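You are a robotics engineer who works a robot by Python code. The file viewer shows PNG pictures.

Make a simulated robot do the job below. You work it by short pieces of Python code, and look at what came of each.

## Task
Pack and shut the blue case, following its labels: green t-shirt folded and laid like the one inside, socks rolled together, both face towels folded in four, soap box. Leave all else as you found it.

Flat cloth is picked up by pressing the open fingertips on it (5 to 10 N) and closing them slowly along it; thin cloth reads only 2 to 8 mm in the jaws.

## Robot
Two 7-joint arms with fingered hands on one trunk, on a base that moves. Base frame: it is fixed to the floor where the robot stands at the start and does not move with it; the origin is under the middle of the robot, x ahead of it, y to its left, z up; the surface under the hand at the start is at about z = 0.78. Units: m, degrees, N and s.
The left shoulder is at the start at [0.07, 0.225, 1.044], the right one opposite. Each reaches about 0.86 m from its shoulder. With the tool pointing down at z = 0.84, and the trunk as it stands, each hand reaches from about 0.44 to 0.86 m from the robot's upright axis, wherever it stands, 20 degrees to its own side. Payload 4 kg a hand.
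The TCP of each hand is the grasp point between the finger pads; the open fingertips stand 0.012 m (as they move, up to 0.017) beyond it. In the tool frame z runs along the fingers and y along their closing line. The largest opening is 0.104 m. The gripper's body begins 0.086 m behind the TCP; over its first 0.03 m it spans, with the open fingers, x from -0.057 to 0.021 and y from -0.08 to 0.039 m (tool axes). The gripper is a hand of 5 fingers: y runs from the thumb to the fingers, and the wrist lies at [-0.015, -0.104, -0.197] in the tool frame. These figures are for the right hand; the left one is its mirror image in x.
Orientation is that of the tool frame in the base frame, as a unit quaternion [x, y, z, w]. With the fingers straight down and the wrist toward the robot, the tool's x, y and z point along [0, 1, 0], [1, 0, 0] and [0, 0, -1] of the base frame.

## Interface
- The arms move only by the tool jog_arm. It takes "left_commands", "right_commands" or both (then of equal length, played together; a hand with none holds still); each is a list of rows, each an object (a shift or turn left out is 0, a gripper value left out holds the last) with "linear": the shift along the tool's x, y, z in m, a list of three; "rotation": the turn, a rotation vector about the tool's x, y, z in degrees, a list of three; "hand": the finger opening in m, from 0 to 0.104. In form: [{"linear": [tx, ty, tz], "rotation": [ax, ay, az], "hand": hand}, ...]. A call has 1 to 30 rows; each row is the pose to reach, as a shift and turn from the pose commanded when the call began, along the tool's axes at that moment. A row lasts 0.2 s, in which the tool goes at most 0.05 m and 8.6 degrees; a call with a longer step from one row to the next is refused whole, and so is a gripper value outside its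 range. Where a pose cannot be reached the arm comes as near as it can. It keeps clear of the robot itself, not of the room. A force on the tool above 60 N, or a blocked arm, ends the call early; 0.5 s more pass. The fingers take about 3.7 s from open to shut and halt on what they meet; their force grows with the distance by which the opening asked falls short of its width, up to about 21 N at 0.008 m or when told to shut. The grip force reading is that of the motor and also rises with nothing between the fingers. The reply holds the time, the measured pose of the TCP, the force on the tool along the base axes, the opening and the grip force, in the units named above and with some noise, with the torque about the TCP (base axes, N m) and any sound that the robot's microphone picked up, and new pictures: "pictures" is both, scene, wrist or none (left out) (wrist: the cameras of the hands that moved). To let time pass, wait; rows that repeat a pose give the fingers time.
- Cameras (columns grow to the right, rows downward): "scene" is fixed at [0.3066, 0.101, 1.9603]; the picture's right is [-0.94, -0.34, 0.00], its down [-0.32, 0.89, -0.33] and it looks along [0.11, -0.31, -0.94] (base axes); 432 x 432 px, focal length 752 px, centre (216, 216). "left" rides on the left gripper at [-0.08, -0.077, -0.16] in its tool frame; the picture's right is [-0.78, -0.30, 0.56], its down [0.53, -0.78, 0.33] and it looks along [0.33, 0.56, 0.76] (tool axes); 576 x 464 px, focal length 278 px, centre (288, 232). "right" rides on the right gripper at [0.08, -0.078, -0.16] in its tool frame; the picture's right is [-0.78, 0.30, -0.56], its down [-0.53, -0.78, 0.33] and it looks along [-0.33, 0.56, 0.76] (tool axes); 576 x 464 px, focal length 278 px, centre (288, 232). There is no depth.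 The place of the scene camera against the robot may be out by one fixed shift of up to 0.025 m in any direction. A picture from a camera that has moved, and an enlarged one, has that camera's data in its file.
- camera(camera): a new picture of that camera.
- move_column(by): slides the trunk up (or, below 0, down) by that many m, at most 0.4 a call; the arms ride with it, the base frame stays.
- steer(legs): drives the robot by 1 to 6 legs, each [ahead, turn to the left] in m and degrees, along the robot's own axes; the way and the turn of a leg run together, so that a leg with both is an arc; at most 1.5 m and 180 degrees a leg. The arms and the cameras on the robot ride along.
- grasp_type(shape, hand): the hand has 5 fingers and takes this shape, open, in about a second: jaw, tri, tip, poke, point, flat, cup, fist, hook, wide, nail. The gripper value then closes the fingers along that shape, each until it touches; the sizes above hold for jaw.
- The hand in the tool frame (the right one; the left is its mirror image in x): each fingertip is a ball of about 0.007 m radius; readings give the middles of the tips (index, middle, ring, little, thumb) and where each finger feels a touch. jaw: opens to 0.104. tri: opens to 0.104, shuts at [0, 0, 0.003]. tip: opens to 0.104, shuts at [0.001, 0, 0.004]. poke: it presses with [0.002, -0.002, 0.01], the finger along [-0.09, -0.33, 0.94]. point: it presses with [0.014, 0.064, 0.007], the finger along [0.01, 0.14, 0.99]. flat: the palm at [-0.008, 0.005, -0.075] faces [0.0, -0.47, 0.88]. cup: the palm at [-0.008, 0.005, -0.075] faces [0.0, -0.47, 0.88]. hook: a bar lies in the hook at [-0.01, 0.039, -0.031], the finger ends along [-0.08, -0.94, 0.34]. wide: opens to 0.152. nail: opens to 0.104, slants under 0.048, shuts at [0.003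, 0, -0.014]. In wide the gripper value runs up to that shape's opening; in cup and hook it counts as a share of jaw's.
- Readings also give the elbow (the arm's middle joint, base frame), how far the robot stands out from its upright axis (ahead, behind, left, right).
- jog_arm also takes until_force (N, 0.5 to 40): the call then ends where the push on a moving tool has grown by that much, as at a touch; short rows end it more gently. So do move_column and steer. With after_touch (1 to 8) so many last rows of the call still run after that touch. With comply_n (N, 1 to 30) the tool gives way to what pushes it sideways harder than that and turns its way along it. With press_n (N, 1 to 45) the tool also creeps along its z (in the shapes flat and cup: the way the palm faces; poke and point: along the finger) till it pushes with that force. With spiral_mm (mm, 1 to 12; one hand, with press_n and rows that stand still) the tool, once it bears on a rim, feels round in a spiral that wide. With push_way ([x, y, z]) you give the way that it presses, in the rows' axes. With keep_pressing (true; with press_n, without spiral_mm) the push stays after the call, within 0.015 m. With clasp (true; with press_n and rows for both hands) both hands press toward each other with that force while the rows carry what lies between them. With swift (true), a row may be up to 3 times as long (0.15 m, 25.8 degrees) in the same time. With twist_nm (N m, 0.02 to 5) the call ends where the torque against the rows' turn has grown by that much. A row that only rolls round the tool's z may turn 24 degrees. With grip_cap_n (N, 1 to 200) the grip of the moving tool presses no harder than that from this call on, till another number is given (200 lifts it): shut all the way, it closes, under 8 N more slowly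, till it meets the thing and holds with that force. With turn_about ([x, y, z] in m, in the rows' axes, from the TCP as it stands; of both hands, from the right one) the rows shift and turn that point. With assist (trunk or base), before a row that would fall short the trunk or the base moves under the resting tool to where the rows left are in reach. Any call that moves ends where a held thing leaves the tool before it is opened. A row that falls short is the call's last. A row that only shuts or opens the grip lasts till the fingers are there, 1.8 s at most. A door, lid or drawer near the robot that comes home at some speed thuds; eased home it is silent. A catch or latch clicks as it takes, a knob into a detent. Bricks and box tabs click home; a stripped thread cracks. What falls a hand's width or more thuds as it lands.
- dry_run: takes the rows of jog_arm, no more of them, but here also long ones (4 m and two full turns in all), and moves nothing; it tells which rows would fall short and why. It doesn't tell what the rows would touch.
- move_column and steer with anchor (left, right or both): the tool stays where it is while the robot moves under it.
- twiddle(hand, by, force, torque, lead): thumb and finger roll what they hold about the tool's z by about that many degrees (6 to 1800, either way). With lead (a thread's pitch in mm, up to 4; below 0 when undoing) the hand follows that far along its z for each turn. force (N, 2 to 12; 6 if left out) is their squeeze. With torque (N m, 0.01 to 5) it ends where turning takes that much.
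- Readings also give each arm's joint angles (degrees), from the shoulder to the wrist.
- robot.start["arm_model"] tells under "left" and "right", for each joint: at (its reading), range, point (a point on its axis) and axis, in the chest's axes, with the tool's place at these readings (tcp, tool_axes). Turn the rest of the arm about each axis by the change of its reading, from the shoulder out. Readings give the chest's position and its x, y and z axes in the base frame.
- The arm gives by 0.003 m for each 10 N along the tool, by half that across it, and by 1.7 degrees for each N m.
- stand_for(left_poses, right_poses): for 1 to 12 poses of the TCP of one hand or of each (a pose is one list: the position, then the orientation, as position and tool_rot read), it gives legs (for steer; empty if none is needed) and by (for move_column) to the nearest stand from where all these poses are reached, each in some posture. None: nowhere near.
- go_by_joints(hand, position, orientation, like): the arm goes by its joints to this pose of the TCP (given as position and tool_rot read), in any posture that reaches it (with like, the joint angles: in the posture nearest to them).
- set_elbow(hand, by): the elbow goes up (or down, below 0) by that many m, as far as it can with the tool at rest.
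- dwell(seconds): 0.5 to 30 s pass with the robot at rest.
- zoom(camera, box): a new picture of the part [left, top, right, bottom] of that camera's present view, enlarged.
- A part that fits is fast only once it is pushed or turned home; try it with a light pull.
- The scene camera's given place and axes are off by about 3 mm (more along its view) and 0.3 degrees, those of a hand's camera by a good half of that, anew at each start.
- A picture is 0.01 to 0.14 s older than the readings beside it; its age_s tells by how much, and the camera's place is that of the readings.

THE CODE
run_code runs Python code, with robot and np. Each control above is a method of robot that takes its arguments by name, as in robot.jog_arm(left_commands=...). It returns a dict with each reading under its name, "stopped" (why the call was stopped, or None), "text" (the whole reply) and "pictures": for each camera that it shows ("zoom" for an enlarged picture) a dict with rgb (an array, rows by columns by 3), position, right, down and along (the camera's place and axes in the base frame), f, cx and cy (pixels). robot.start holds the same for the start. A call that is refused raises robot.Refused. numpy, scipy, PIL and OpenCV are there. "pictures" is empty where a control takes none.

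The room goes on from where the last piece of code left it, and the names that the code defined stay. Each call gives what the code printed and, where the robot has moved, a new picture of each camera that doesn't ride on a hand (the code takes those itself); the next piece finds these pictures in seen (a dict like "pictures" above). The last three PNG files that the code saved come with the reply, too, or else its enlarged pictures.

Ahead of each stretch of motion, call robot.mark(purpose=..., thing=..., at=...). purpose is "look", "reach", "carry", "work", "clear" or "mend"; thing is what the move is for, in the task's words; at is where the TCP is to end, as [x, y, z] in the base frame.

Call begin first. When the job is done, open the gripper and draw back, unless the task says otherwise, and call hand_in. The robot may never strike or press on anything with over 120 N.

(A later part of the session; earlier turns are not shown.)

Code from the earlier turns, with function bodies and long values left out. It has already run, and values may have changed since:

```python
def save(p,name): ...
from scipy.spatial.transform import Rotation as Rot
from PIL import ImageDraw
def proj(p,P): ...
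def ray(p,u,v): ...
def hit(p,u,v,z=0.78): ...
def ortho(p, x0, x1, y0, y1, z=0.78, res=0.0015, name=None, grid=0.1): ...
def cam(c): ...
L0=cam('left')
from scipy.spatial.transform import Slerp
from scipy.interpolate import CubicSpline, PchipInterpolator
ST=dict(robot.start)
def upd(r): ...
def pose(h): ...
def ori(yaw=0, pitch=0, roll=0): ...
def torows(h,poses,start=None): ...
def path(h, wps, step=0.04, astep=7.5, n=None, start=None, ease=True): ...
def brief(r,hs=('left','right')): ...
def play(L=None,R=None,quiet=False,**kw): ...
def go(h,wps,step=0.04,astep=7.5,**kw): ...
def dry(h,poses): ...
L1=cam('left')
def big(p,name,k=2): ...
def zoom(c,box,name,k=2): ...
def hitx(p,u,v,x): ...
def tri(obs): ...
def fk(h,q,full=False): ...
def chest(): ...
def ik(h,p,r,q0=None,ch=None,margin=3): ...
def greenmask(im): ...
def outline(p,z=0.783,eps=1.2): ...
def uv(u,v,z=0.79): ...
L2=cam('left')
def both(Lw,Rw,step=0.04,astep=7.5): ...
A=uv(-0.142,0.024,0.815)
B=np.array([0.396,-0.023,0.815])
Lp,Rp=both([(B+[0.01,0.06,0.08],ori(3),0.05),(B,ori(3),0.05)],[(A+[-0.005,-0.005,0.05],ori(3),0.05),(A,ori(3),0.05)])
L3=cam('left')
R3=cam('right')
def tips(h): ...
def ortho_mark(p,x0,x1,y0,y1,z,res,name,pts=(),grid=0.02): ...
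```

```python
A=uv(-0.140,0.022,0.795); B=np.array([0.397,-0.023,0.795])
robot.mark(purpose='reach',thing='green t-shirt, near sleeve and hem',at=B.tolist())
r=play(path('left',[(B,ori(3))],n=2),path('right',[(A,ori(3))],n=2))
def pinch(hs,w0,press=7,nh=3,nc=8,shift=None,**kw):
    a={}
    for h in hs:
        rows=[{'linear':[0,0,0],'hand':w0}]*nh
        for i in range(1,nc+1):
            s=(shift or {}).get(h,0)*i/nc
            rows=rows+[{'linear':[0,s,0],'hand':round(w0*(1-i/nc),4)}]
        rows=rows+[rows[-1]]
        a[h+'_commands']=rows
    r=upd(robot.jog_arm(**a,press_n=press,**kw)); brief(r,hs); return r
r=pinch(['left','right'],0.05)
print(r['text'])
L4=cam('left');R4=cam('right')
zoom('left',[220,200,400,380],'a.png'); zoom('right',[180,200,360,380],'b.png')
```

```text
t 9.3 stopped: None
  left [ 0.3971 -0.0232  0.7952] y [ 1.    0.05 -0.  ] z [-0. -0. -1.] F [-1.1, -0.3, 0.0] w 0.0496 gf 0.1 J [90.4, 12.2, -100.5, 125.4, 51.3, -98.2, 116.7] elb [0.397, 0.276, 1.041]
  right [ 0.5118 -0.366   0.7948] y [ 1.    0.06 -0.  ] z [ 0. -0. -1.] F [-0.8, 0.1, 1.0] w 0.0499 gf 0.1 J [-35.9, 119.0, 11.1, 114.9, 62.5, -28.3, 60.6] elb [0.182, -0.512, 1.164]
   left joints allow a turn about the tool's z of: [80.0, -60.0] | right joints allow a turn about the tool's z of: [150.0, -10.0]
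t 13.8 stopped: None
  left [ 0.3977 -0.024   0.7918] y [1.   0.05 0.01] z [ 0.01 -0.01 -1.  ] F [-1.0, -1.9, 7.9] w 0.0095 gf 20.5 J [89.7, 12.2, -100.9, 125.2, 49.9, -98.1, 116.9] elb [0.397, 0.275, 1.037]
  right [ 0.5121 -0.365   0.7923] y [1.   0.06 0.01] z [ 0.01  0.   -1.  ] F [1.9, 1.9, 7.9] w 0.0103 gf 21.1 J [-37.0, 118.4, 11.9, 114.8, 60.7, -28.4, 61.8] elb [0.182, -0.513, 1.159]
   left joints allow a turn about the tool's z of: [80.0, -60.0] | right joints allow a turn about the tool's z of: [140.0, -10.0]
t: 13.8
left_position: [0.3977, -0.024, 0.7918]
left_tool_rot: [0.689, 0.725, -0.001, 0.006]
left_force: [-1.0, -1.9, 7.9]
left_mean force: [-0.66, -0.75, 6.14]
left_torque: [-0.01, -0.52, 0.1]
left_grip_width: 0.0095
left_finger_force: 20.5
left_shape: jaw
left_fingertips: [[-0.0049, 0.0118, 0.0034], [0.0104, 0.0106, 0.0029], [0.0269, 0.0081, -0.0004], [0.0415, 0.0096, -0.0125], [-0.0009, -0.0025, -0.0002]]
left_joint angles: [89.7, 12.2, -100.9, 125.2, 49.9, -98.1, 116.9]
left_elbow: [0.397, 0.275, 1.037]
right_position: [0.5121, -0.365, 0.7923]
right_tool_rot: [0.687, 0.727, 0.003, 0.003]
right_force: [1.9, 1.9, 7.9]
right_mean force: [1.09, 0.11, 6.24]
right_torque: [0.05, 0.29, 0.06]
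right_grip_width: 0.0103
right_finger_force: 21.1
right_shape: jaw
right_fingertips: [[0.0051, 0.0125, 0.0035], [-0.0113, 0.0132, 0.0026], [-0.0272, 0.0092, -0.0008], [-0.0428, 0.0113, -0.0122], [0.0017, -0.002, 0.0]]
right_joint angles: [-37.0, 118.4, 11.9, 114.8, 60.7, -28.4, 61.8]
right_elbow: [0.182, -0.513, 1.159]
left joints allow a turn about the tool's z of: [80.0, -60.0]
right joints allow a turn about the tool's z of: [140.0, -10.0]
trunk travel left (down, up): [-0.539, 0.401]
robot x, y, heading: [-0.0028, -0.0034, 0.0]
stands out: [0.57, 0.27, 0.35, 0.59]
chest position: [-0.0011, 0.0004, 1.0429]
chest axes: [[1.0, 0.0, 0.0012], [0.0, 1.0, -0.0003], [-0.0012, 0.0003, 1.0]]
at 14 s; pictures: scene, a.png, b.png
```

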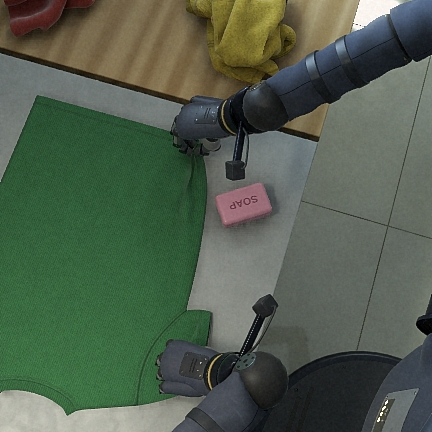

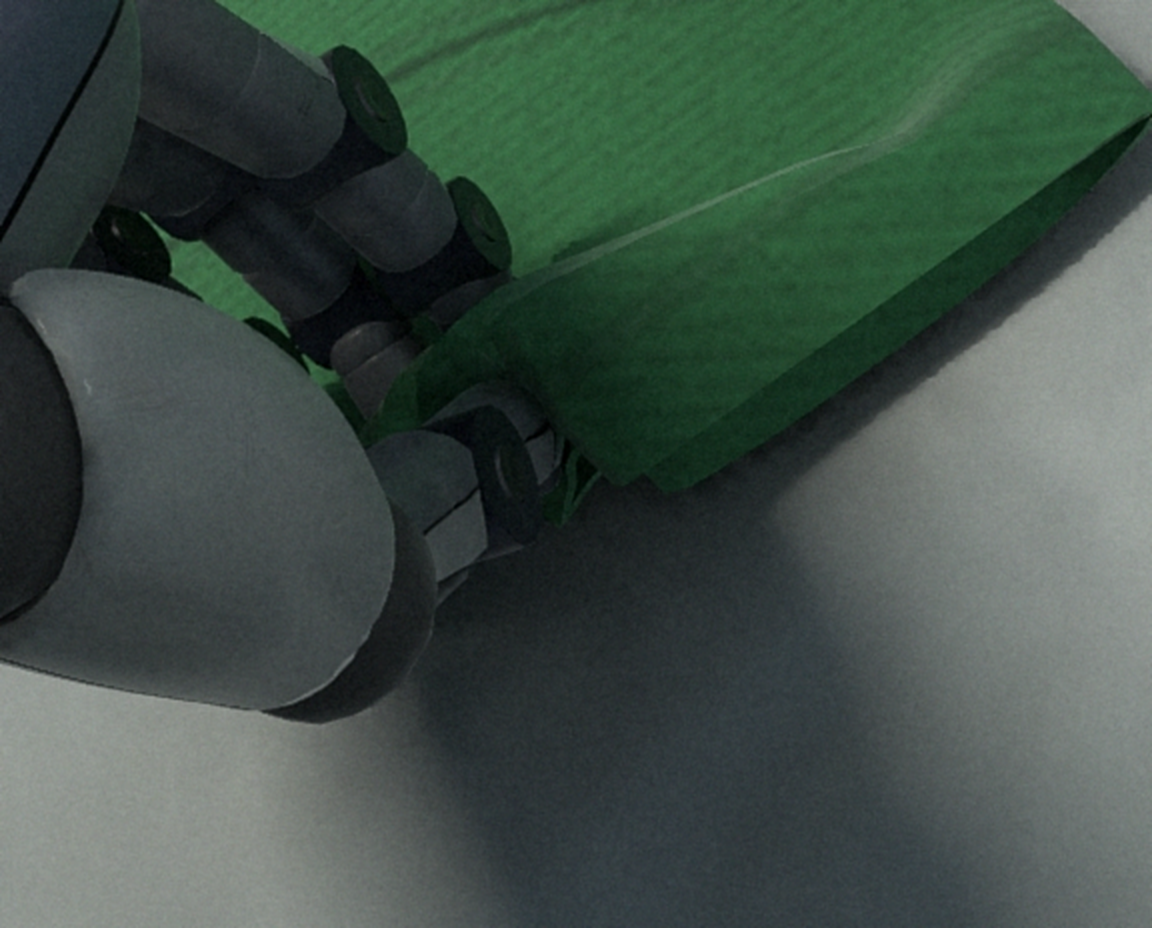

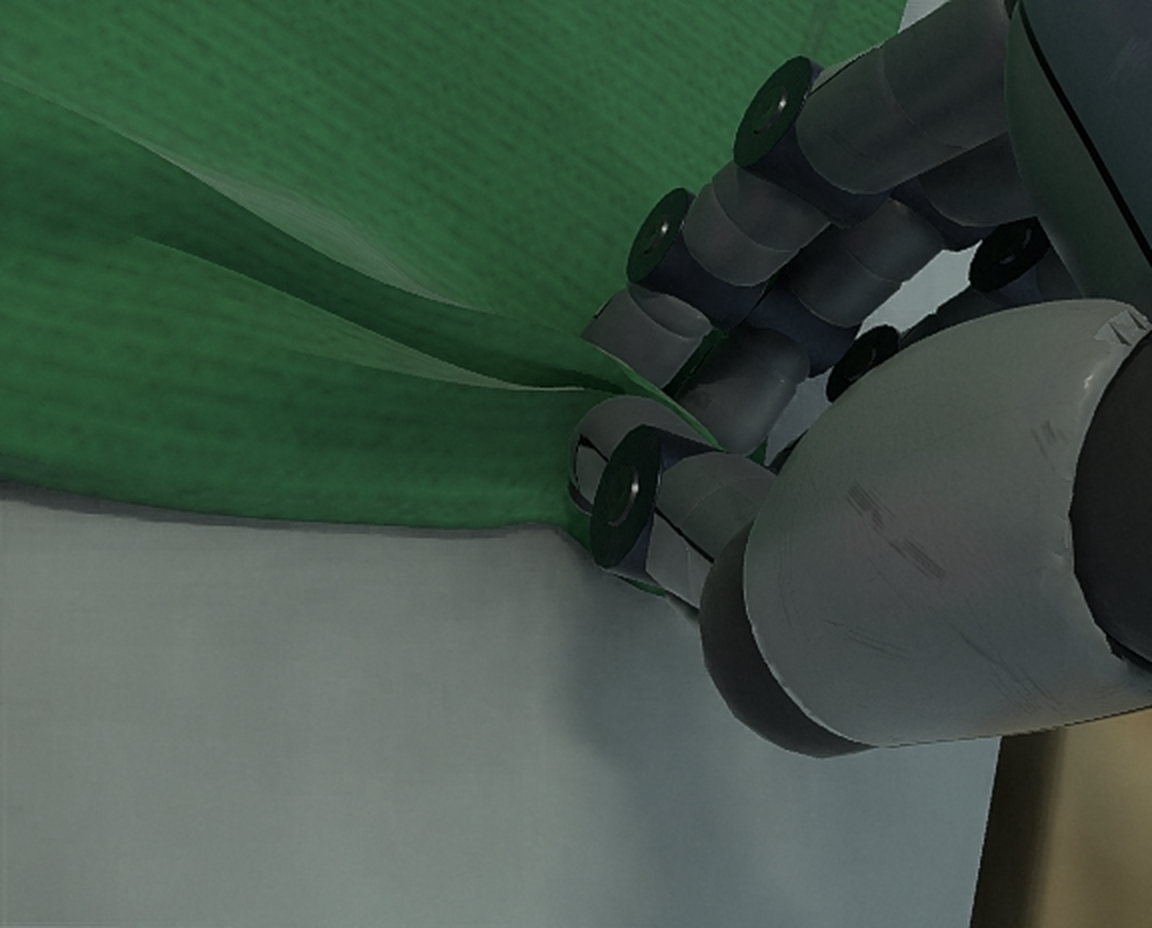

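```python
OFF=np.array([-0.005,0.017,0])
def scam():
    p=dict(cam('scene')); p['position']=p['position']+OFF; return p
Lw=[([0.385,-0.025,0.825],ori(4)),([0.325,-0.033,0.85],ori(8))]
Rw=[([0.506,-0.364,0.825],ori(4)),([0.472,-0.360,0.85],ori(8))]
Lp,Rp=both(Lw,Rw,step=0.018)
d=robot.dry_run(left_commands=torows('left',Lp),right_commands=torows('right',Rp)); print(d['text'])
if 'every row is in reach' in d['text']:
    robot.mark(purpose='work',thing='green t-shirt',at=[0.325,-0.033,0.85])
    r=play(Lp,Rp)
    L5=cam('left');R5=cam('right');S5=scam(); big(L5,'a.png'); big(R5,'b.png')
    ortho(S5,0.25,0.95,-0.5,0.2,z=0.783,res=0.0008,name='c.png',grid=0.05)
```

```text
every row is in reach
left fingertips at the last pose, as now bent (base frame): [[0.338, -0.037, 0.842], [0.333, -0.02, 0.844], [0.328, -0.005, 0.847], [0.328, 0.011, 0.859], [0.322, -0.035, 0.846]]
right fingertips at the last pose, as now bent (base frame): [[0.484, -0.354, 0.842], [0.486, -0.37, 0.843], [0.485, -0.387, 0.846], [0.489, -0.402, 0.858], [0.47, -0.359, 0.847]]
t 15.8 stopped: None
  left [ 0.3252 -0.032   0.8463] y [ 0.99  0.13 -0.01] z [-0.01  0.01 -1.  ] F [0.7, -0.2, -1.2] w 0.0043 gf 21.3 J [105.4, 1.6, -98.6, 131.6, 71.8, -101.0, 136.6] elb [0.389, 0.214, 1.129]
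  right [ 0.472  -0.3609  0.846 ] y [ 0.99  0.14 -0.02] z [-0.02  0.   -1.  ] F [0.2, 1.4, 2.0] w 0.0079 gf 21.2 J [-14.6, 118.5, -2.2, 122.1, 78.3, -29.7, 43.6] elb [0.129, -0.515, 1.191]
   left joints allow a turn about the tool's z of: [290.0, -40.0] | right joints allow a turn about the tool's z of: [150.0, 0.0]
at 16 s; pictures: scene, a.png, b.png, c.png
```

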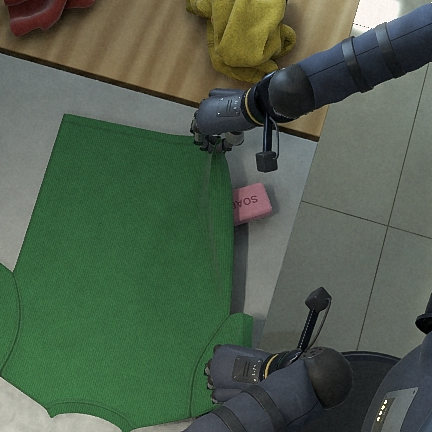

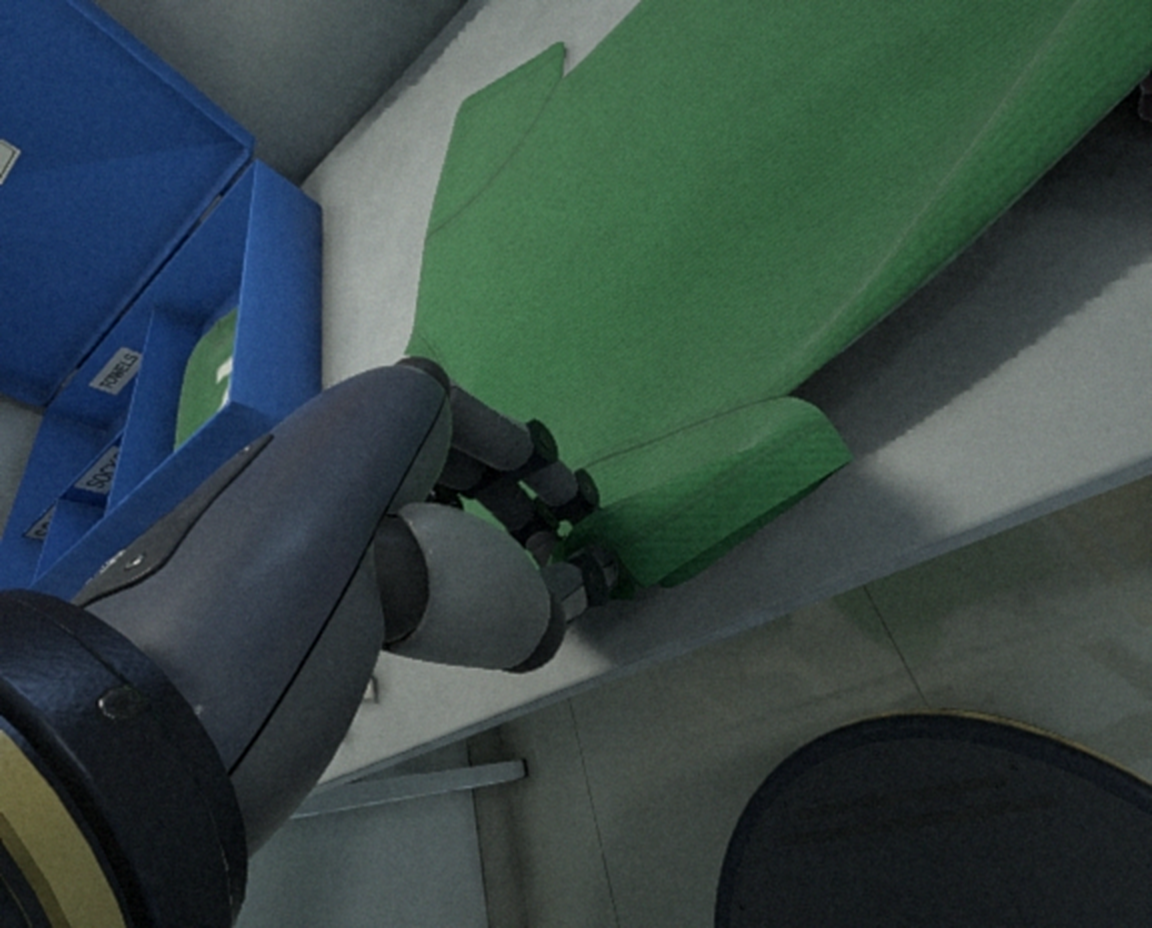

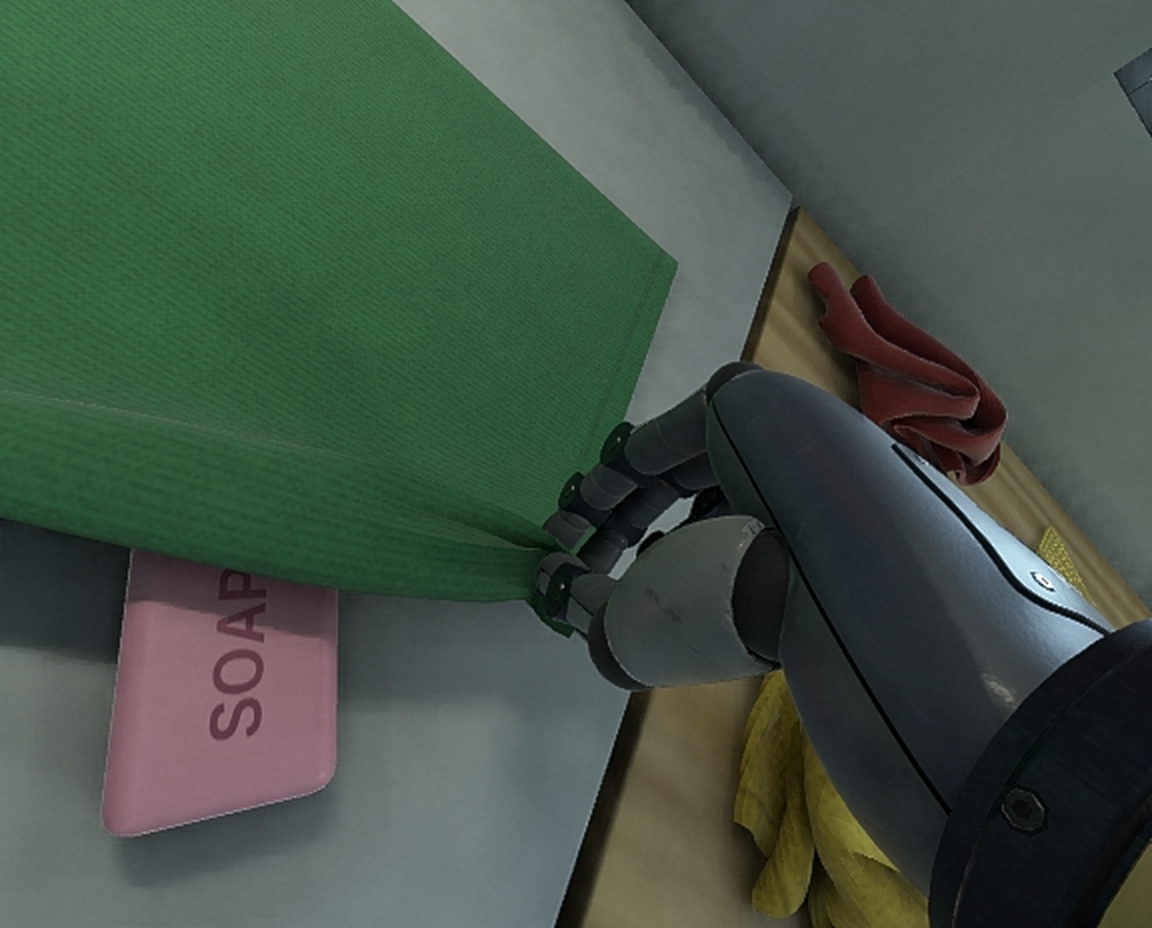

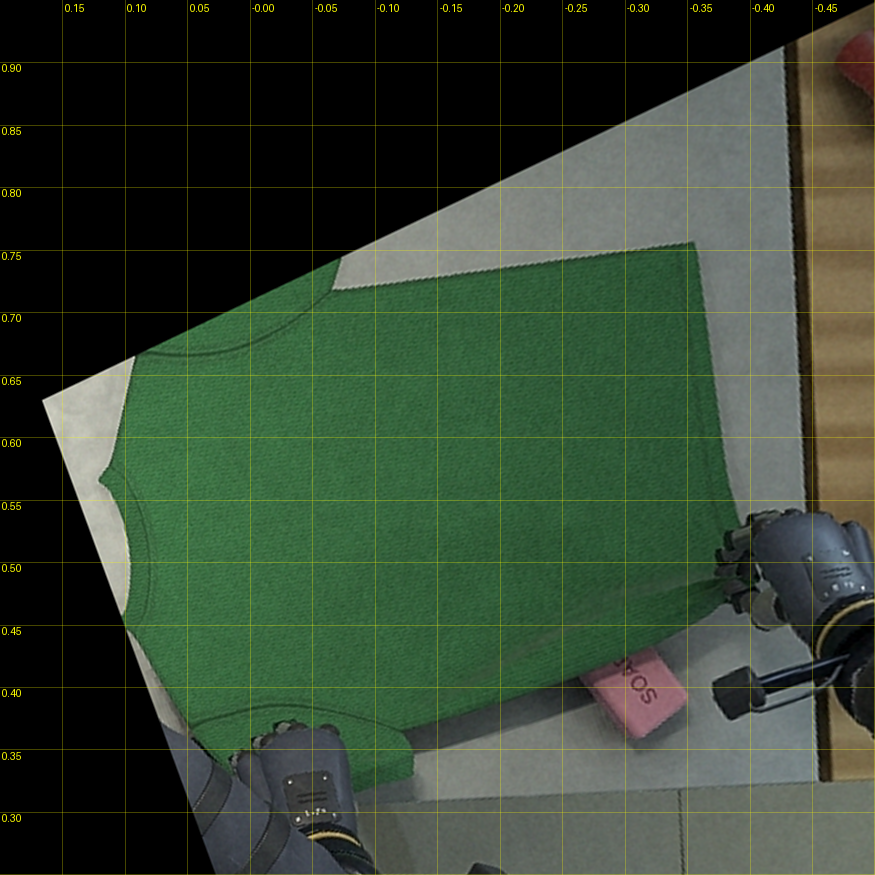

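```python
HEM=np.array([0.5755,-0.3794]); th=np.radians(7.4); U=np.array([np.cos(th),np.sin(th)]); V=np.array([-U[1],U[0]])
Lw=[(uv(-0.165,0.374,0.872),ori(7.4)),(uv(-0.10,0.374,0.885),ori(7.4)),(uv(-0.035,0.374,0.860),ori(7.4)),(uv(0.008,0.374,0.812),ori(7.4))]
Rw=[(uv(-0.098,0.030,0.838),ori(6)),(uv(-0.09,0.029,0.826),ori(5)),(uv(-0.075,0.028,0.816),ori(4)),(uv(-0.058,0.028,0.807),ori(3))]
def sync(Lw,Rw,per=3):
    out=[]
    for h,W in(('left',Lw),('right',Rw)):
        if W is None: out.append(None); continue
        p0,r0=pose(h); P=[p0]+[np.array(w[0],float) for w in W]; R=[r0]+[w[1] for w in W]
        ns=per if isinstance(per,(list,tuple)) else [per]*len(W)
        s=np.r_[0,np.cumsum(ns)]; f=PchipInterpolator(s,np.array(P)); sl=Slerp(s,Rot.concatenate(R))
        o=[]
        for k in range(1,s[-1]+1):
            j=int(np.searchsorted(s,k-1e-9))-1
            o.append((np.array(f(k)),sl(k),W[j][2] if len(W[j])>2 else None))
        out.append(o)
    return out
def check(Lp=None,Rp=None):
    a={}
    if Lp: a['left_commands']=torows('left',Lp[:30])
    if Rp: a['right_commands']=torows('right',Rp[:30])
    d=robot.dry_run(**a); ok='every row is in reach' in d['text'] and 'short' not in d['text']
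    if not ok: print(d['text'])
    return ok
def look(box=(0.25,0.95,-0.5,0.2),z=0.785,hs=('left','right')):
    global S,LC,RC
    S=scam(); LC=cam('left'); RC=cam('right')
    if 'left' in hs: big(LC,'a.png')
    if 'right' in hs: big(RC,'b.png')
    if box: ortho(S,*box,z=z,res=0.0008,name='c.png',grid=0.05)
Lp,Rp=sync(Lw,Rw,3)
if check(Lp,Rp):
    robot.mark(purpose='work',thing='green t-shirt, fold the near side',at=Lw[-1][0].tolist())
    r=play(Lp,Rp); look()
```

```text
t 19.6 stopped: None
  left [ 0.5351 -0.0075  0.812 ] y [0.99 0.13 0.  ] z [ 0. -0. -1.] F [-1.8, -1.7, -1.8] w 0.0032 gf 21.1 J [99.0, 15.0, -106.2, 103.4, 57.8, -80.0, 102.7] elb [0.391, 0.292, 1.09]
  right [ 0.5151 -0.3588  0.8077] y [1.   0.05 0.  ] z [ 0.  0. -1.] F [-1.4, 0.6, 1.2] w 0.0079 gf 21.1 J [-34.9, 119.7, 12.1, 115.5, 64.1, -29.4, 60.7] elb [0.182, -0.509, 1.17]
   left joints allow a turn about the tool's z of: [220.0, -110.0] | right joints allow a turn about the tool's z of: [140.0, -10.0]
at 20 s; pictures: scene, a.png, b.png, c.png
```

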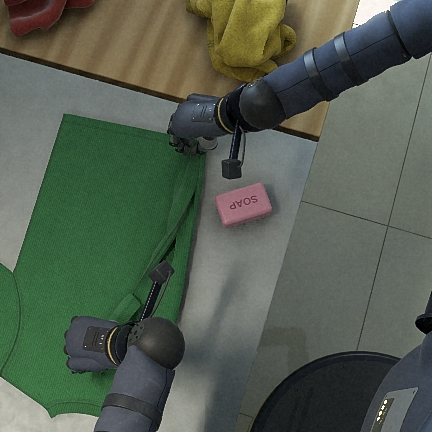

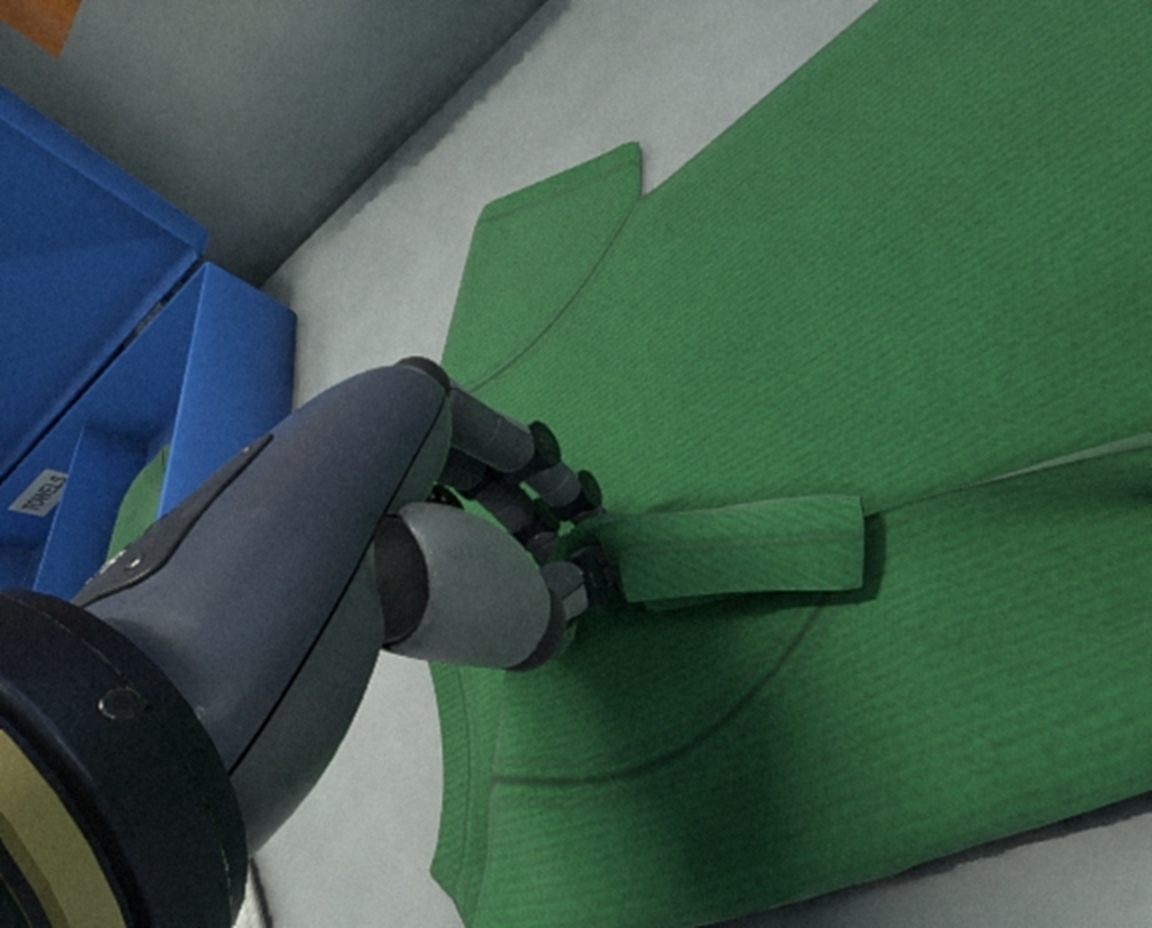

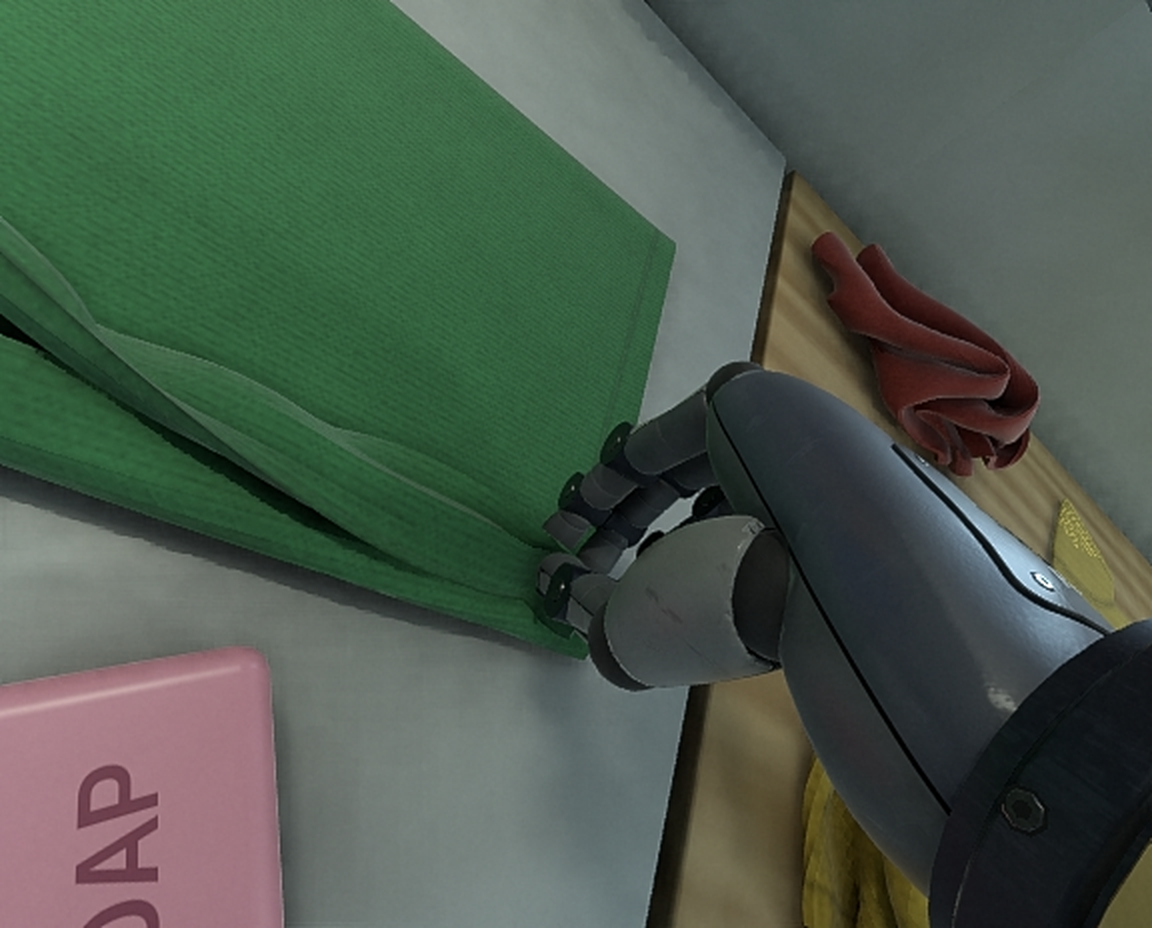

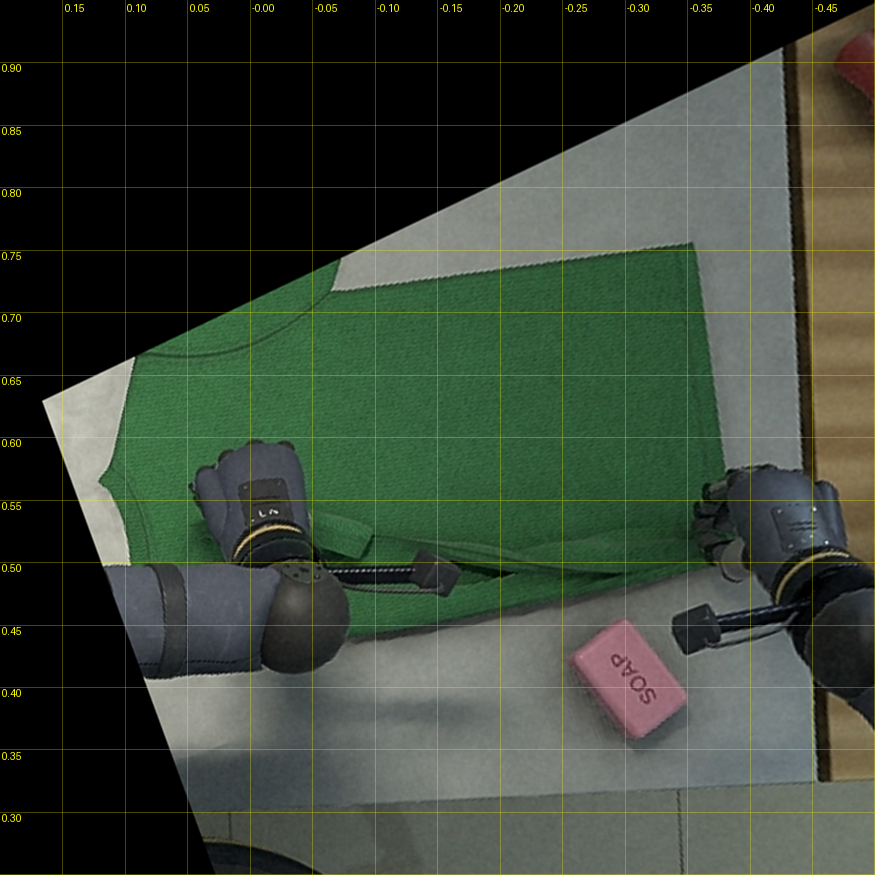

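```python
def touv(p): d=np.array(p)[:2]-HEM; return np.round([d@U,d@V],3)
print([touv(hit(LC,u/2,v/2,0.79)) for u,v in[(760,925),(950,860),(1150,792),(470,925),(432,870)]])
Lw=[(uv(0.014,0.374,0.802),ori(7.4),0.0),(uv(0.034,0.374,0.802),ori(7.4),0.045)]
Rw=[(uv(-0.058,0.028,0.802),ori(3),0.0),(uv(-0.040,0.028,0.802),ori(3),0.045)]
Lp,Rp=sync(Lw,Rw,[1,7])
robot.mark(purpose='work',thing='green t-shirt, lay the near side down',at=Lw[-1][0].tolist())
r=play(Lp,Rp); look()
```

```text
[array([-0.098,  0.371]), array([-0.096,  0.319]), array([-0.095,  0.276]), array([-0.077,  0.474]), array([-0.057,  0.489])]
t 21.8 stopped: None
  left [ 0.5611 -0.0034  0.8016] y [0.99 0.13 0.  ] z [-0.    0.01 -1.  ] F [-2.8, 0.0, -1.8] w 0.0439 gf 0.1 J [97.4, 14.6, -106.6, 98.0, 57.2, -77.5, 98.7] elb [0.392, 0.29, 1.08]
  right [ 0.5321 -0.3573  0.8018] y [1.   0.05 0.01] z [ 0.01  0.   -1.  ] F [-0.6, -0.6, 1.4] w 0.0456 gf 0.1 J [-39.5, 122.4, 14.8, 112.0, 64.7, -27.5, 61.4] elb [0.2, -0.501, 1.172]
   left joints allow a turn about the tool's z of: [180.0, -120.0] | right joints allow a turn about the tool's z of: [120.0, -10.0]
at 22 s; pictures: scene, a.png, b.png, c.png
```

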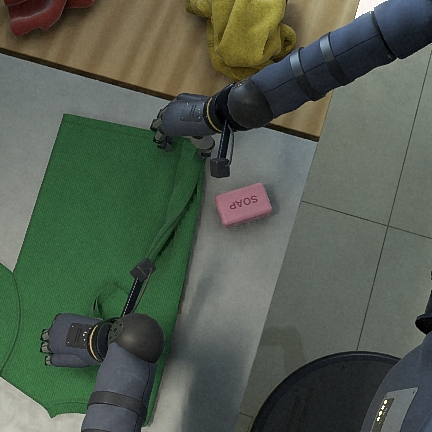

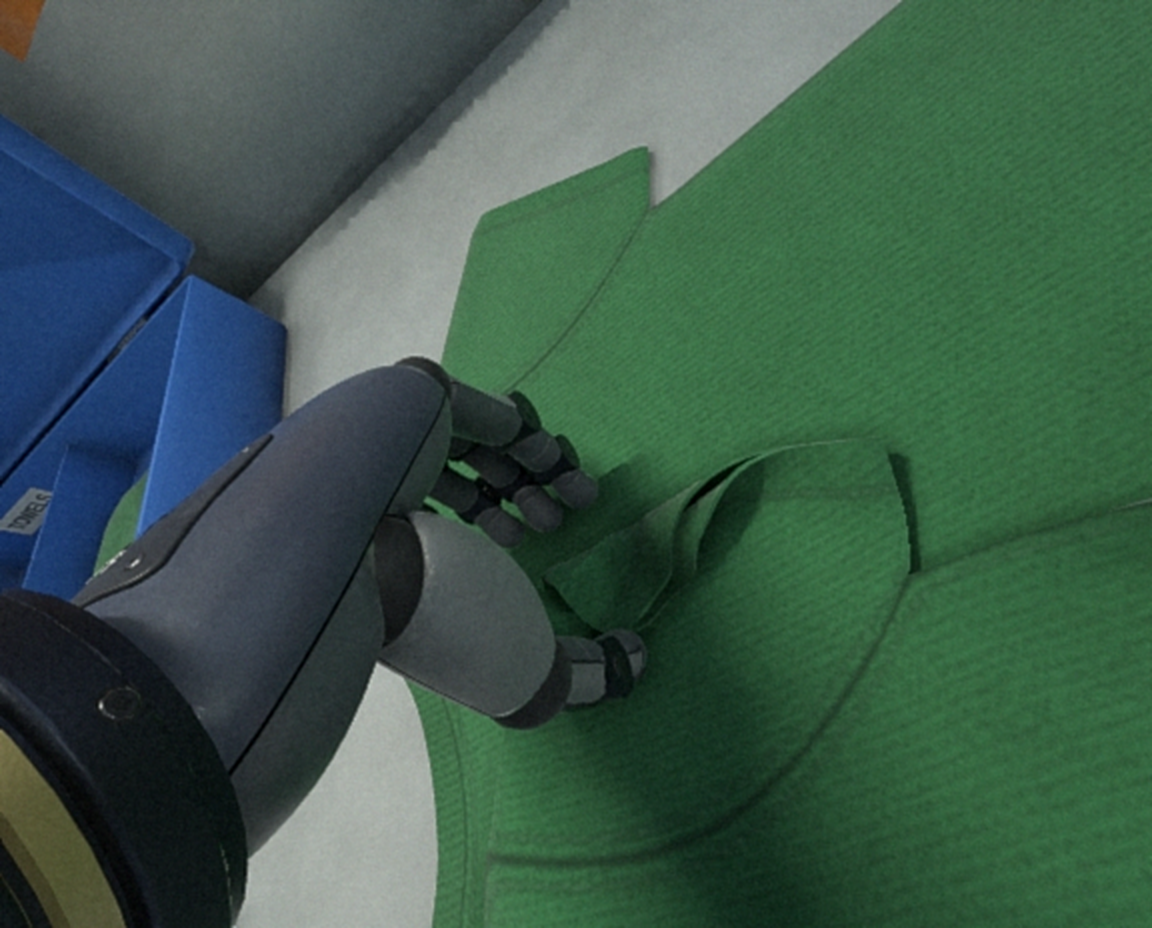

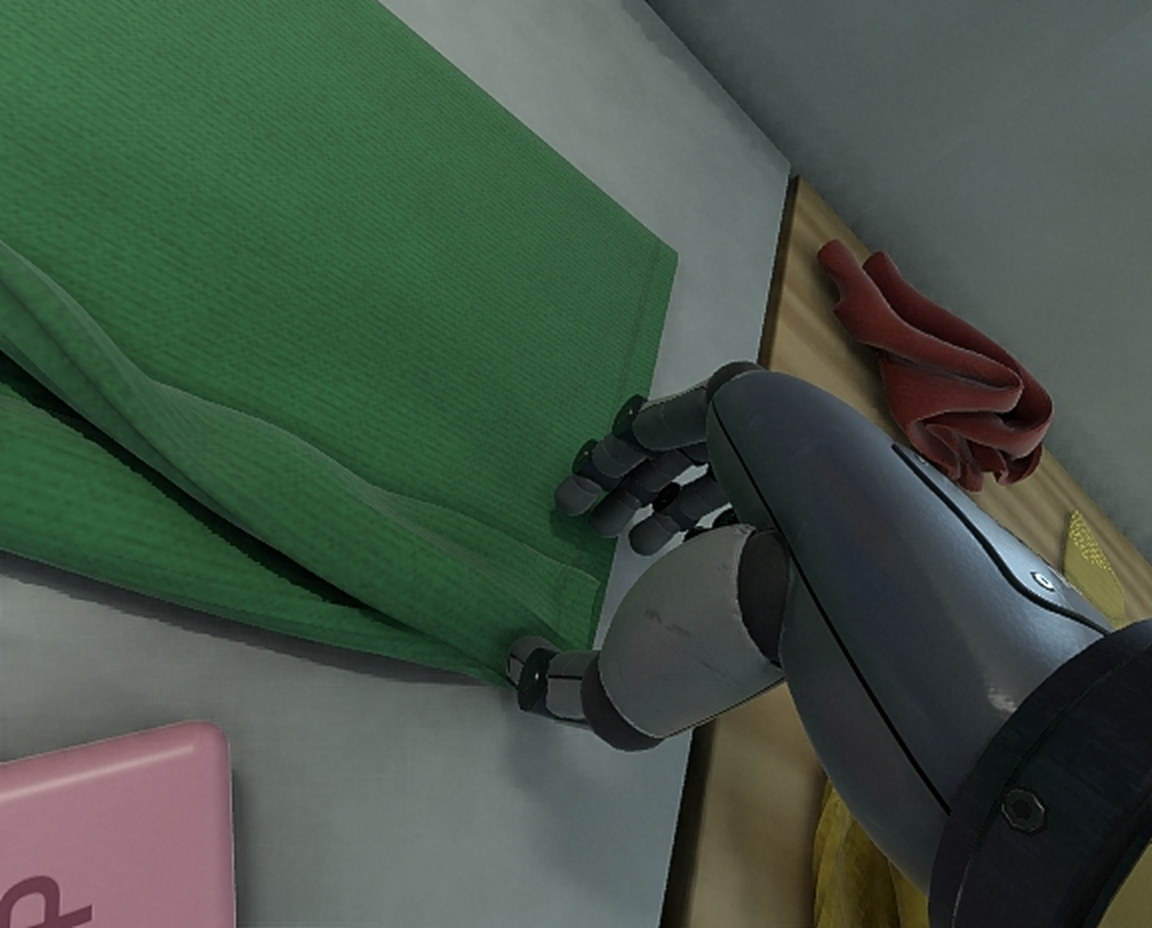

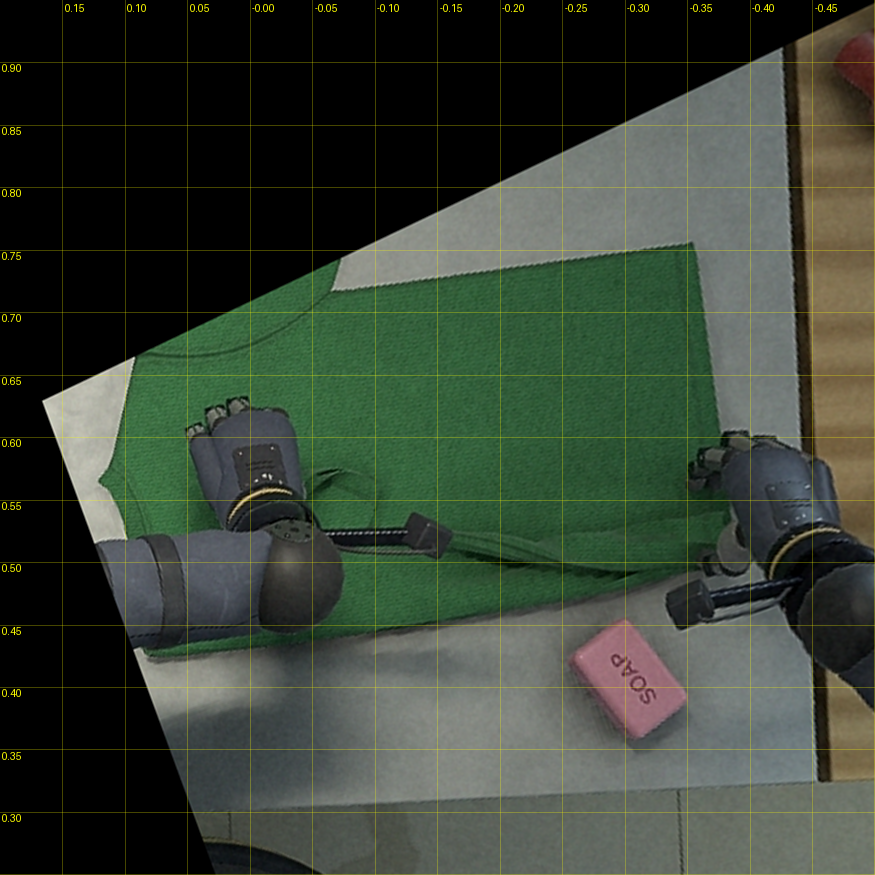

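```python
Lw=[(uv(0.085,0.376,0.801),ori(7.4),0.045)]
Rw=[(uv(0.010,0.032,0.799),ori(3),0.045)]
Lp,Rp=sync(Lw,Rw,[5])
robot.mark(purpose='work',thing='green t-shirt, smooth the near side',at=Lw[-1][0].tolist())
r=play(Lp,Rp); look()
```

```text
t 23.4 stopped: None
  left [0.6111 0.0038 0.8014] y [ 0.99  0.13 -0.  ] z [ 0. -0. -1.] F [-0.7, -0.4, -0.4] w 0.0439 gf 0.0 J [96.3, 13.9, -106.5, 87.6, 58.5, -71.9, 90.8] elb [0.394, 0.286, 1.075]
  right [ 0.5818 -0.3461  0.7995] y [ 1.    0.05 -0.  ] z [-0. -0. -1.] F [-0.9, 2.3, 0.4] w 0.0457 gf 0.0 J [-47.9, 131.8, 19.4, 101.6, 75.0, -23.0, 57.4] elb [0.25, -0.467, 1.181]
   left joints allow a turn about the tool's z of: [130.0, -90.0] | right joints allow a turn about the tool's z of: [90.0, 0.0]
at 23 s; pictures: scene, a.png, b.png, c.png
```

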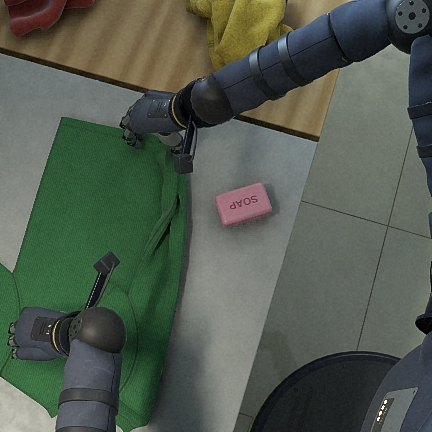

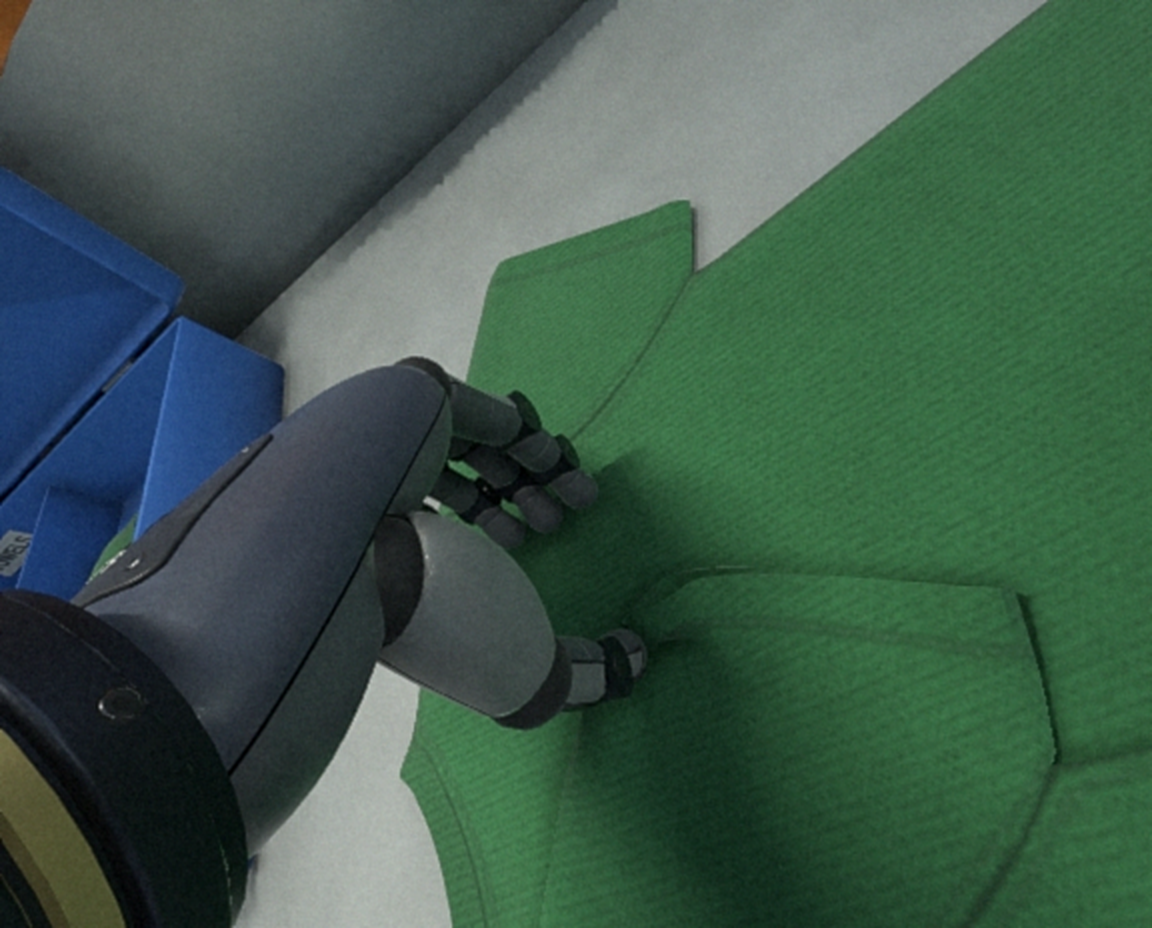

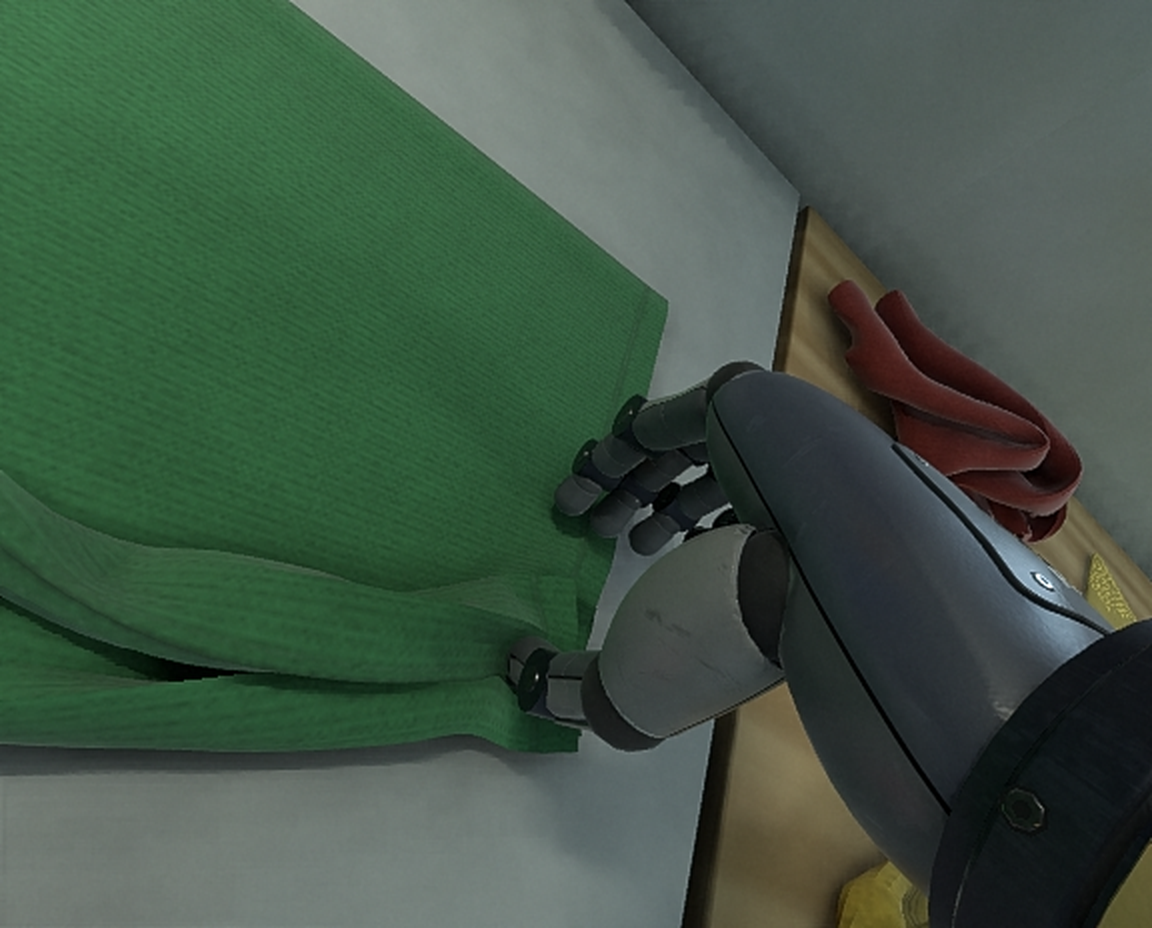

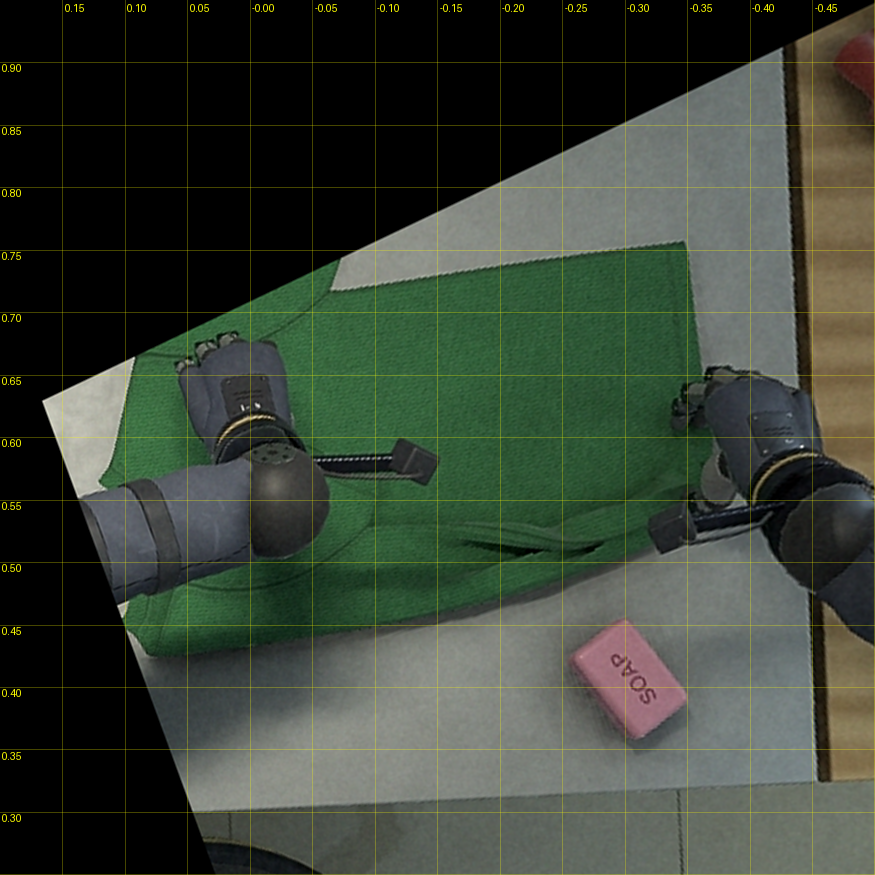

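```python
Za=zoom('scene',[120,120,220,300],'a.png')
Zb=zoom('right',[0,220,310,400],'b.png')
ortho_mark(RC,0.42,0.66,-0.40,-0.10,0.795,0.0003,'c.png',tips('right'))
```

```text
at 23 s; pictures: a.png, b.png, c.png
```

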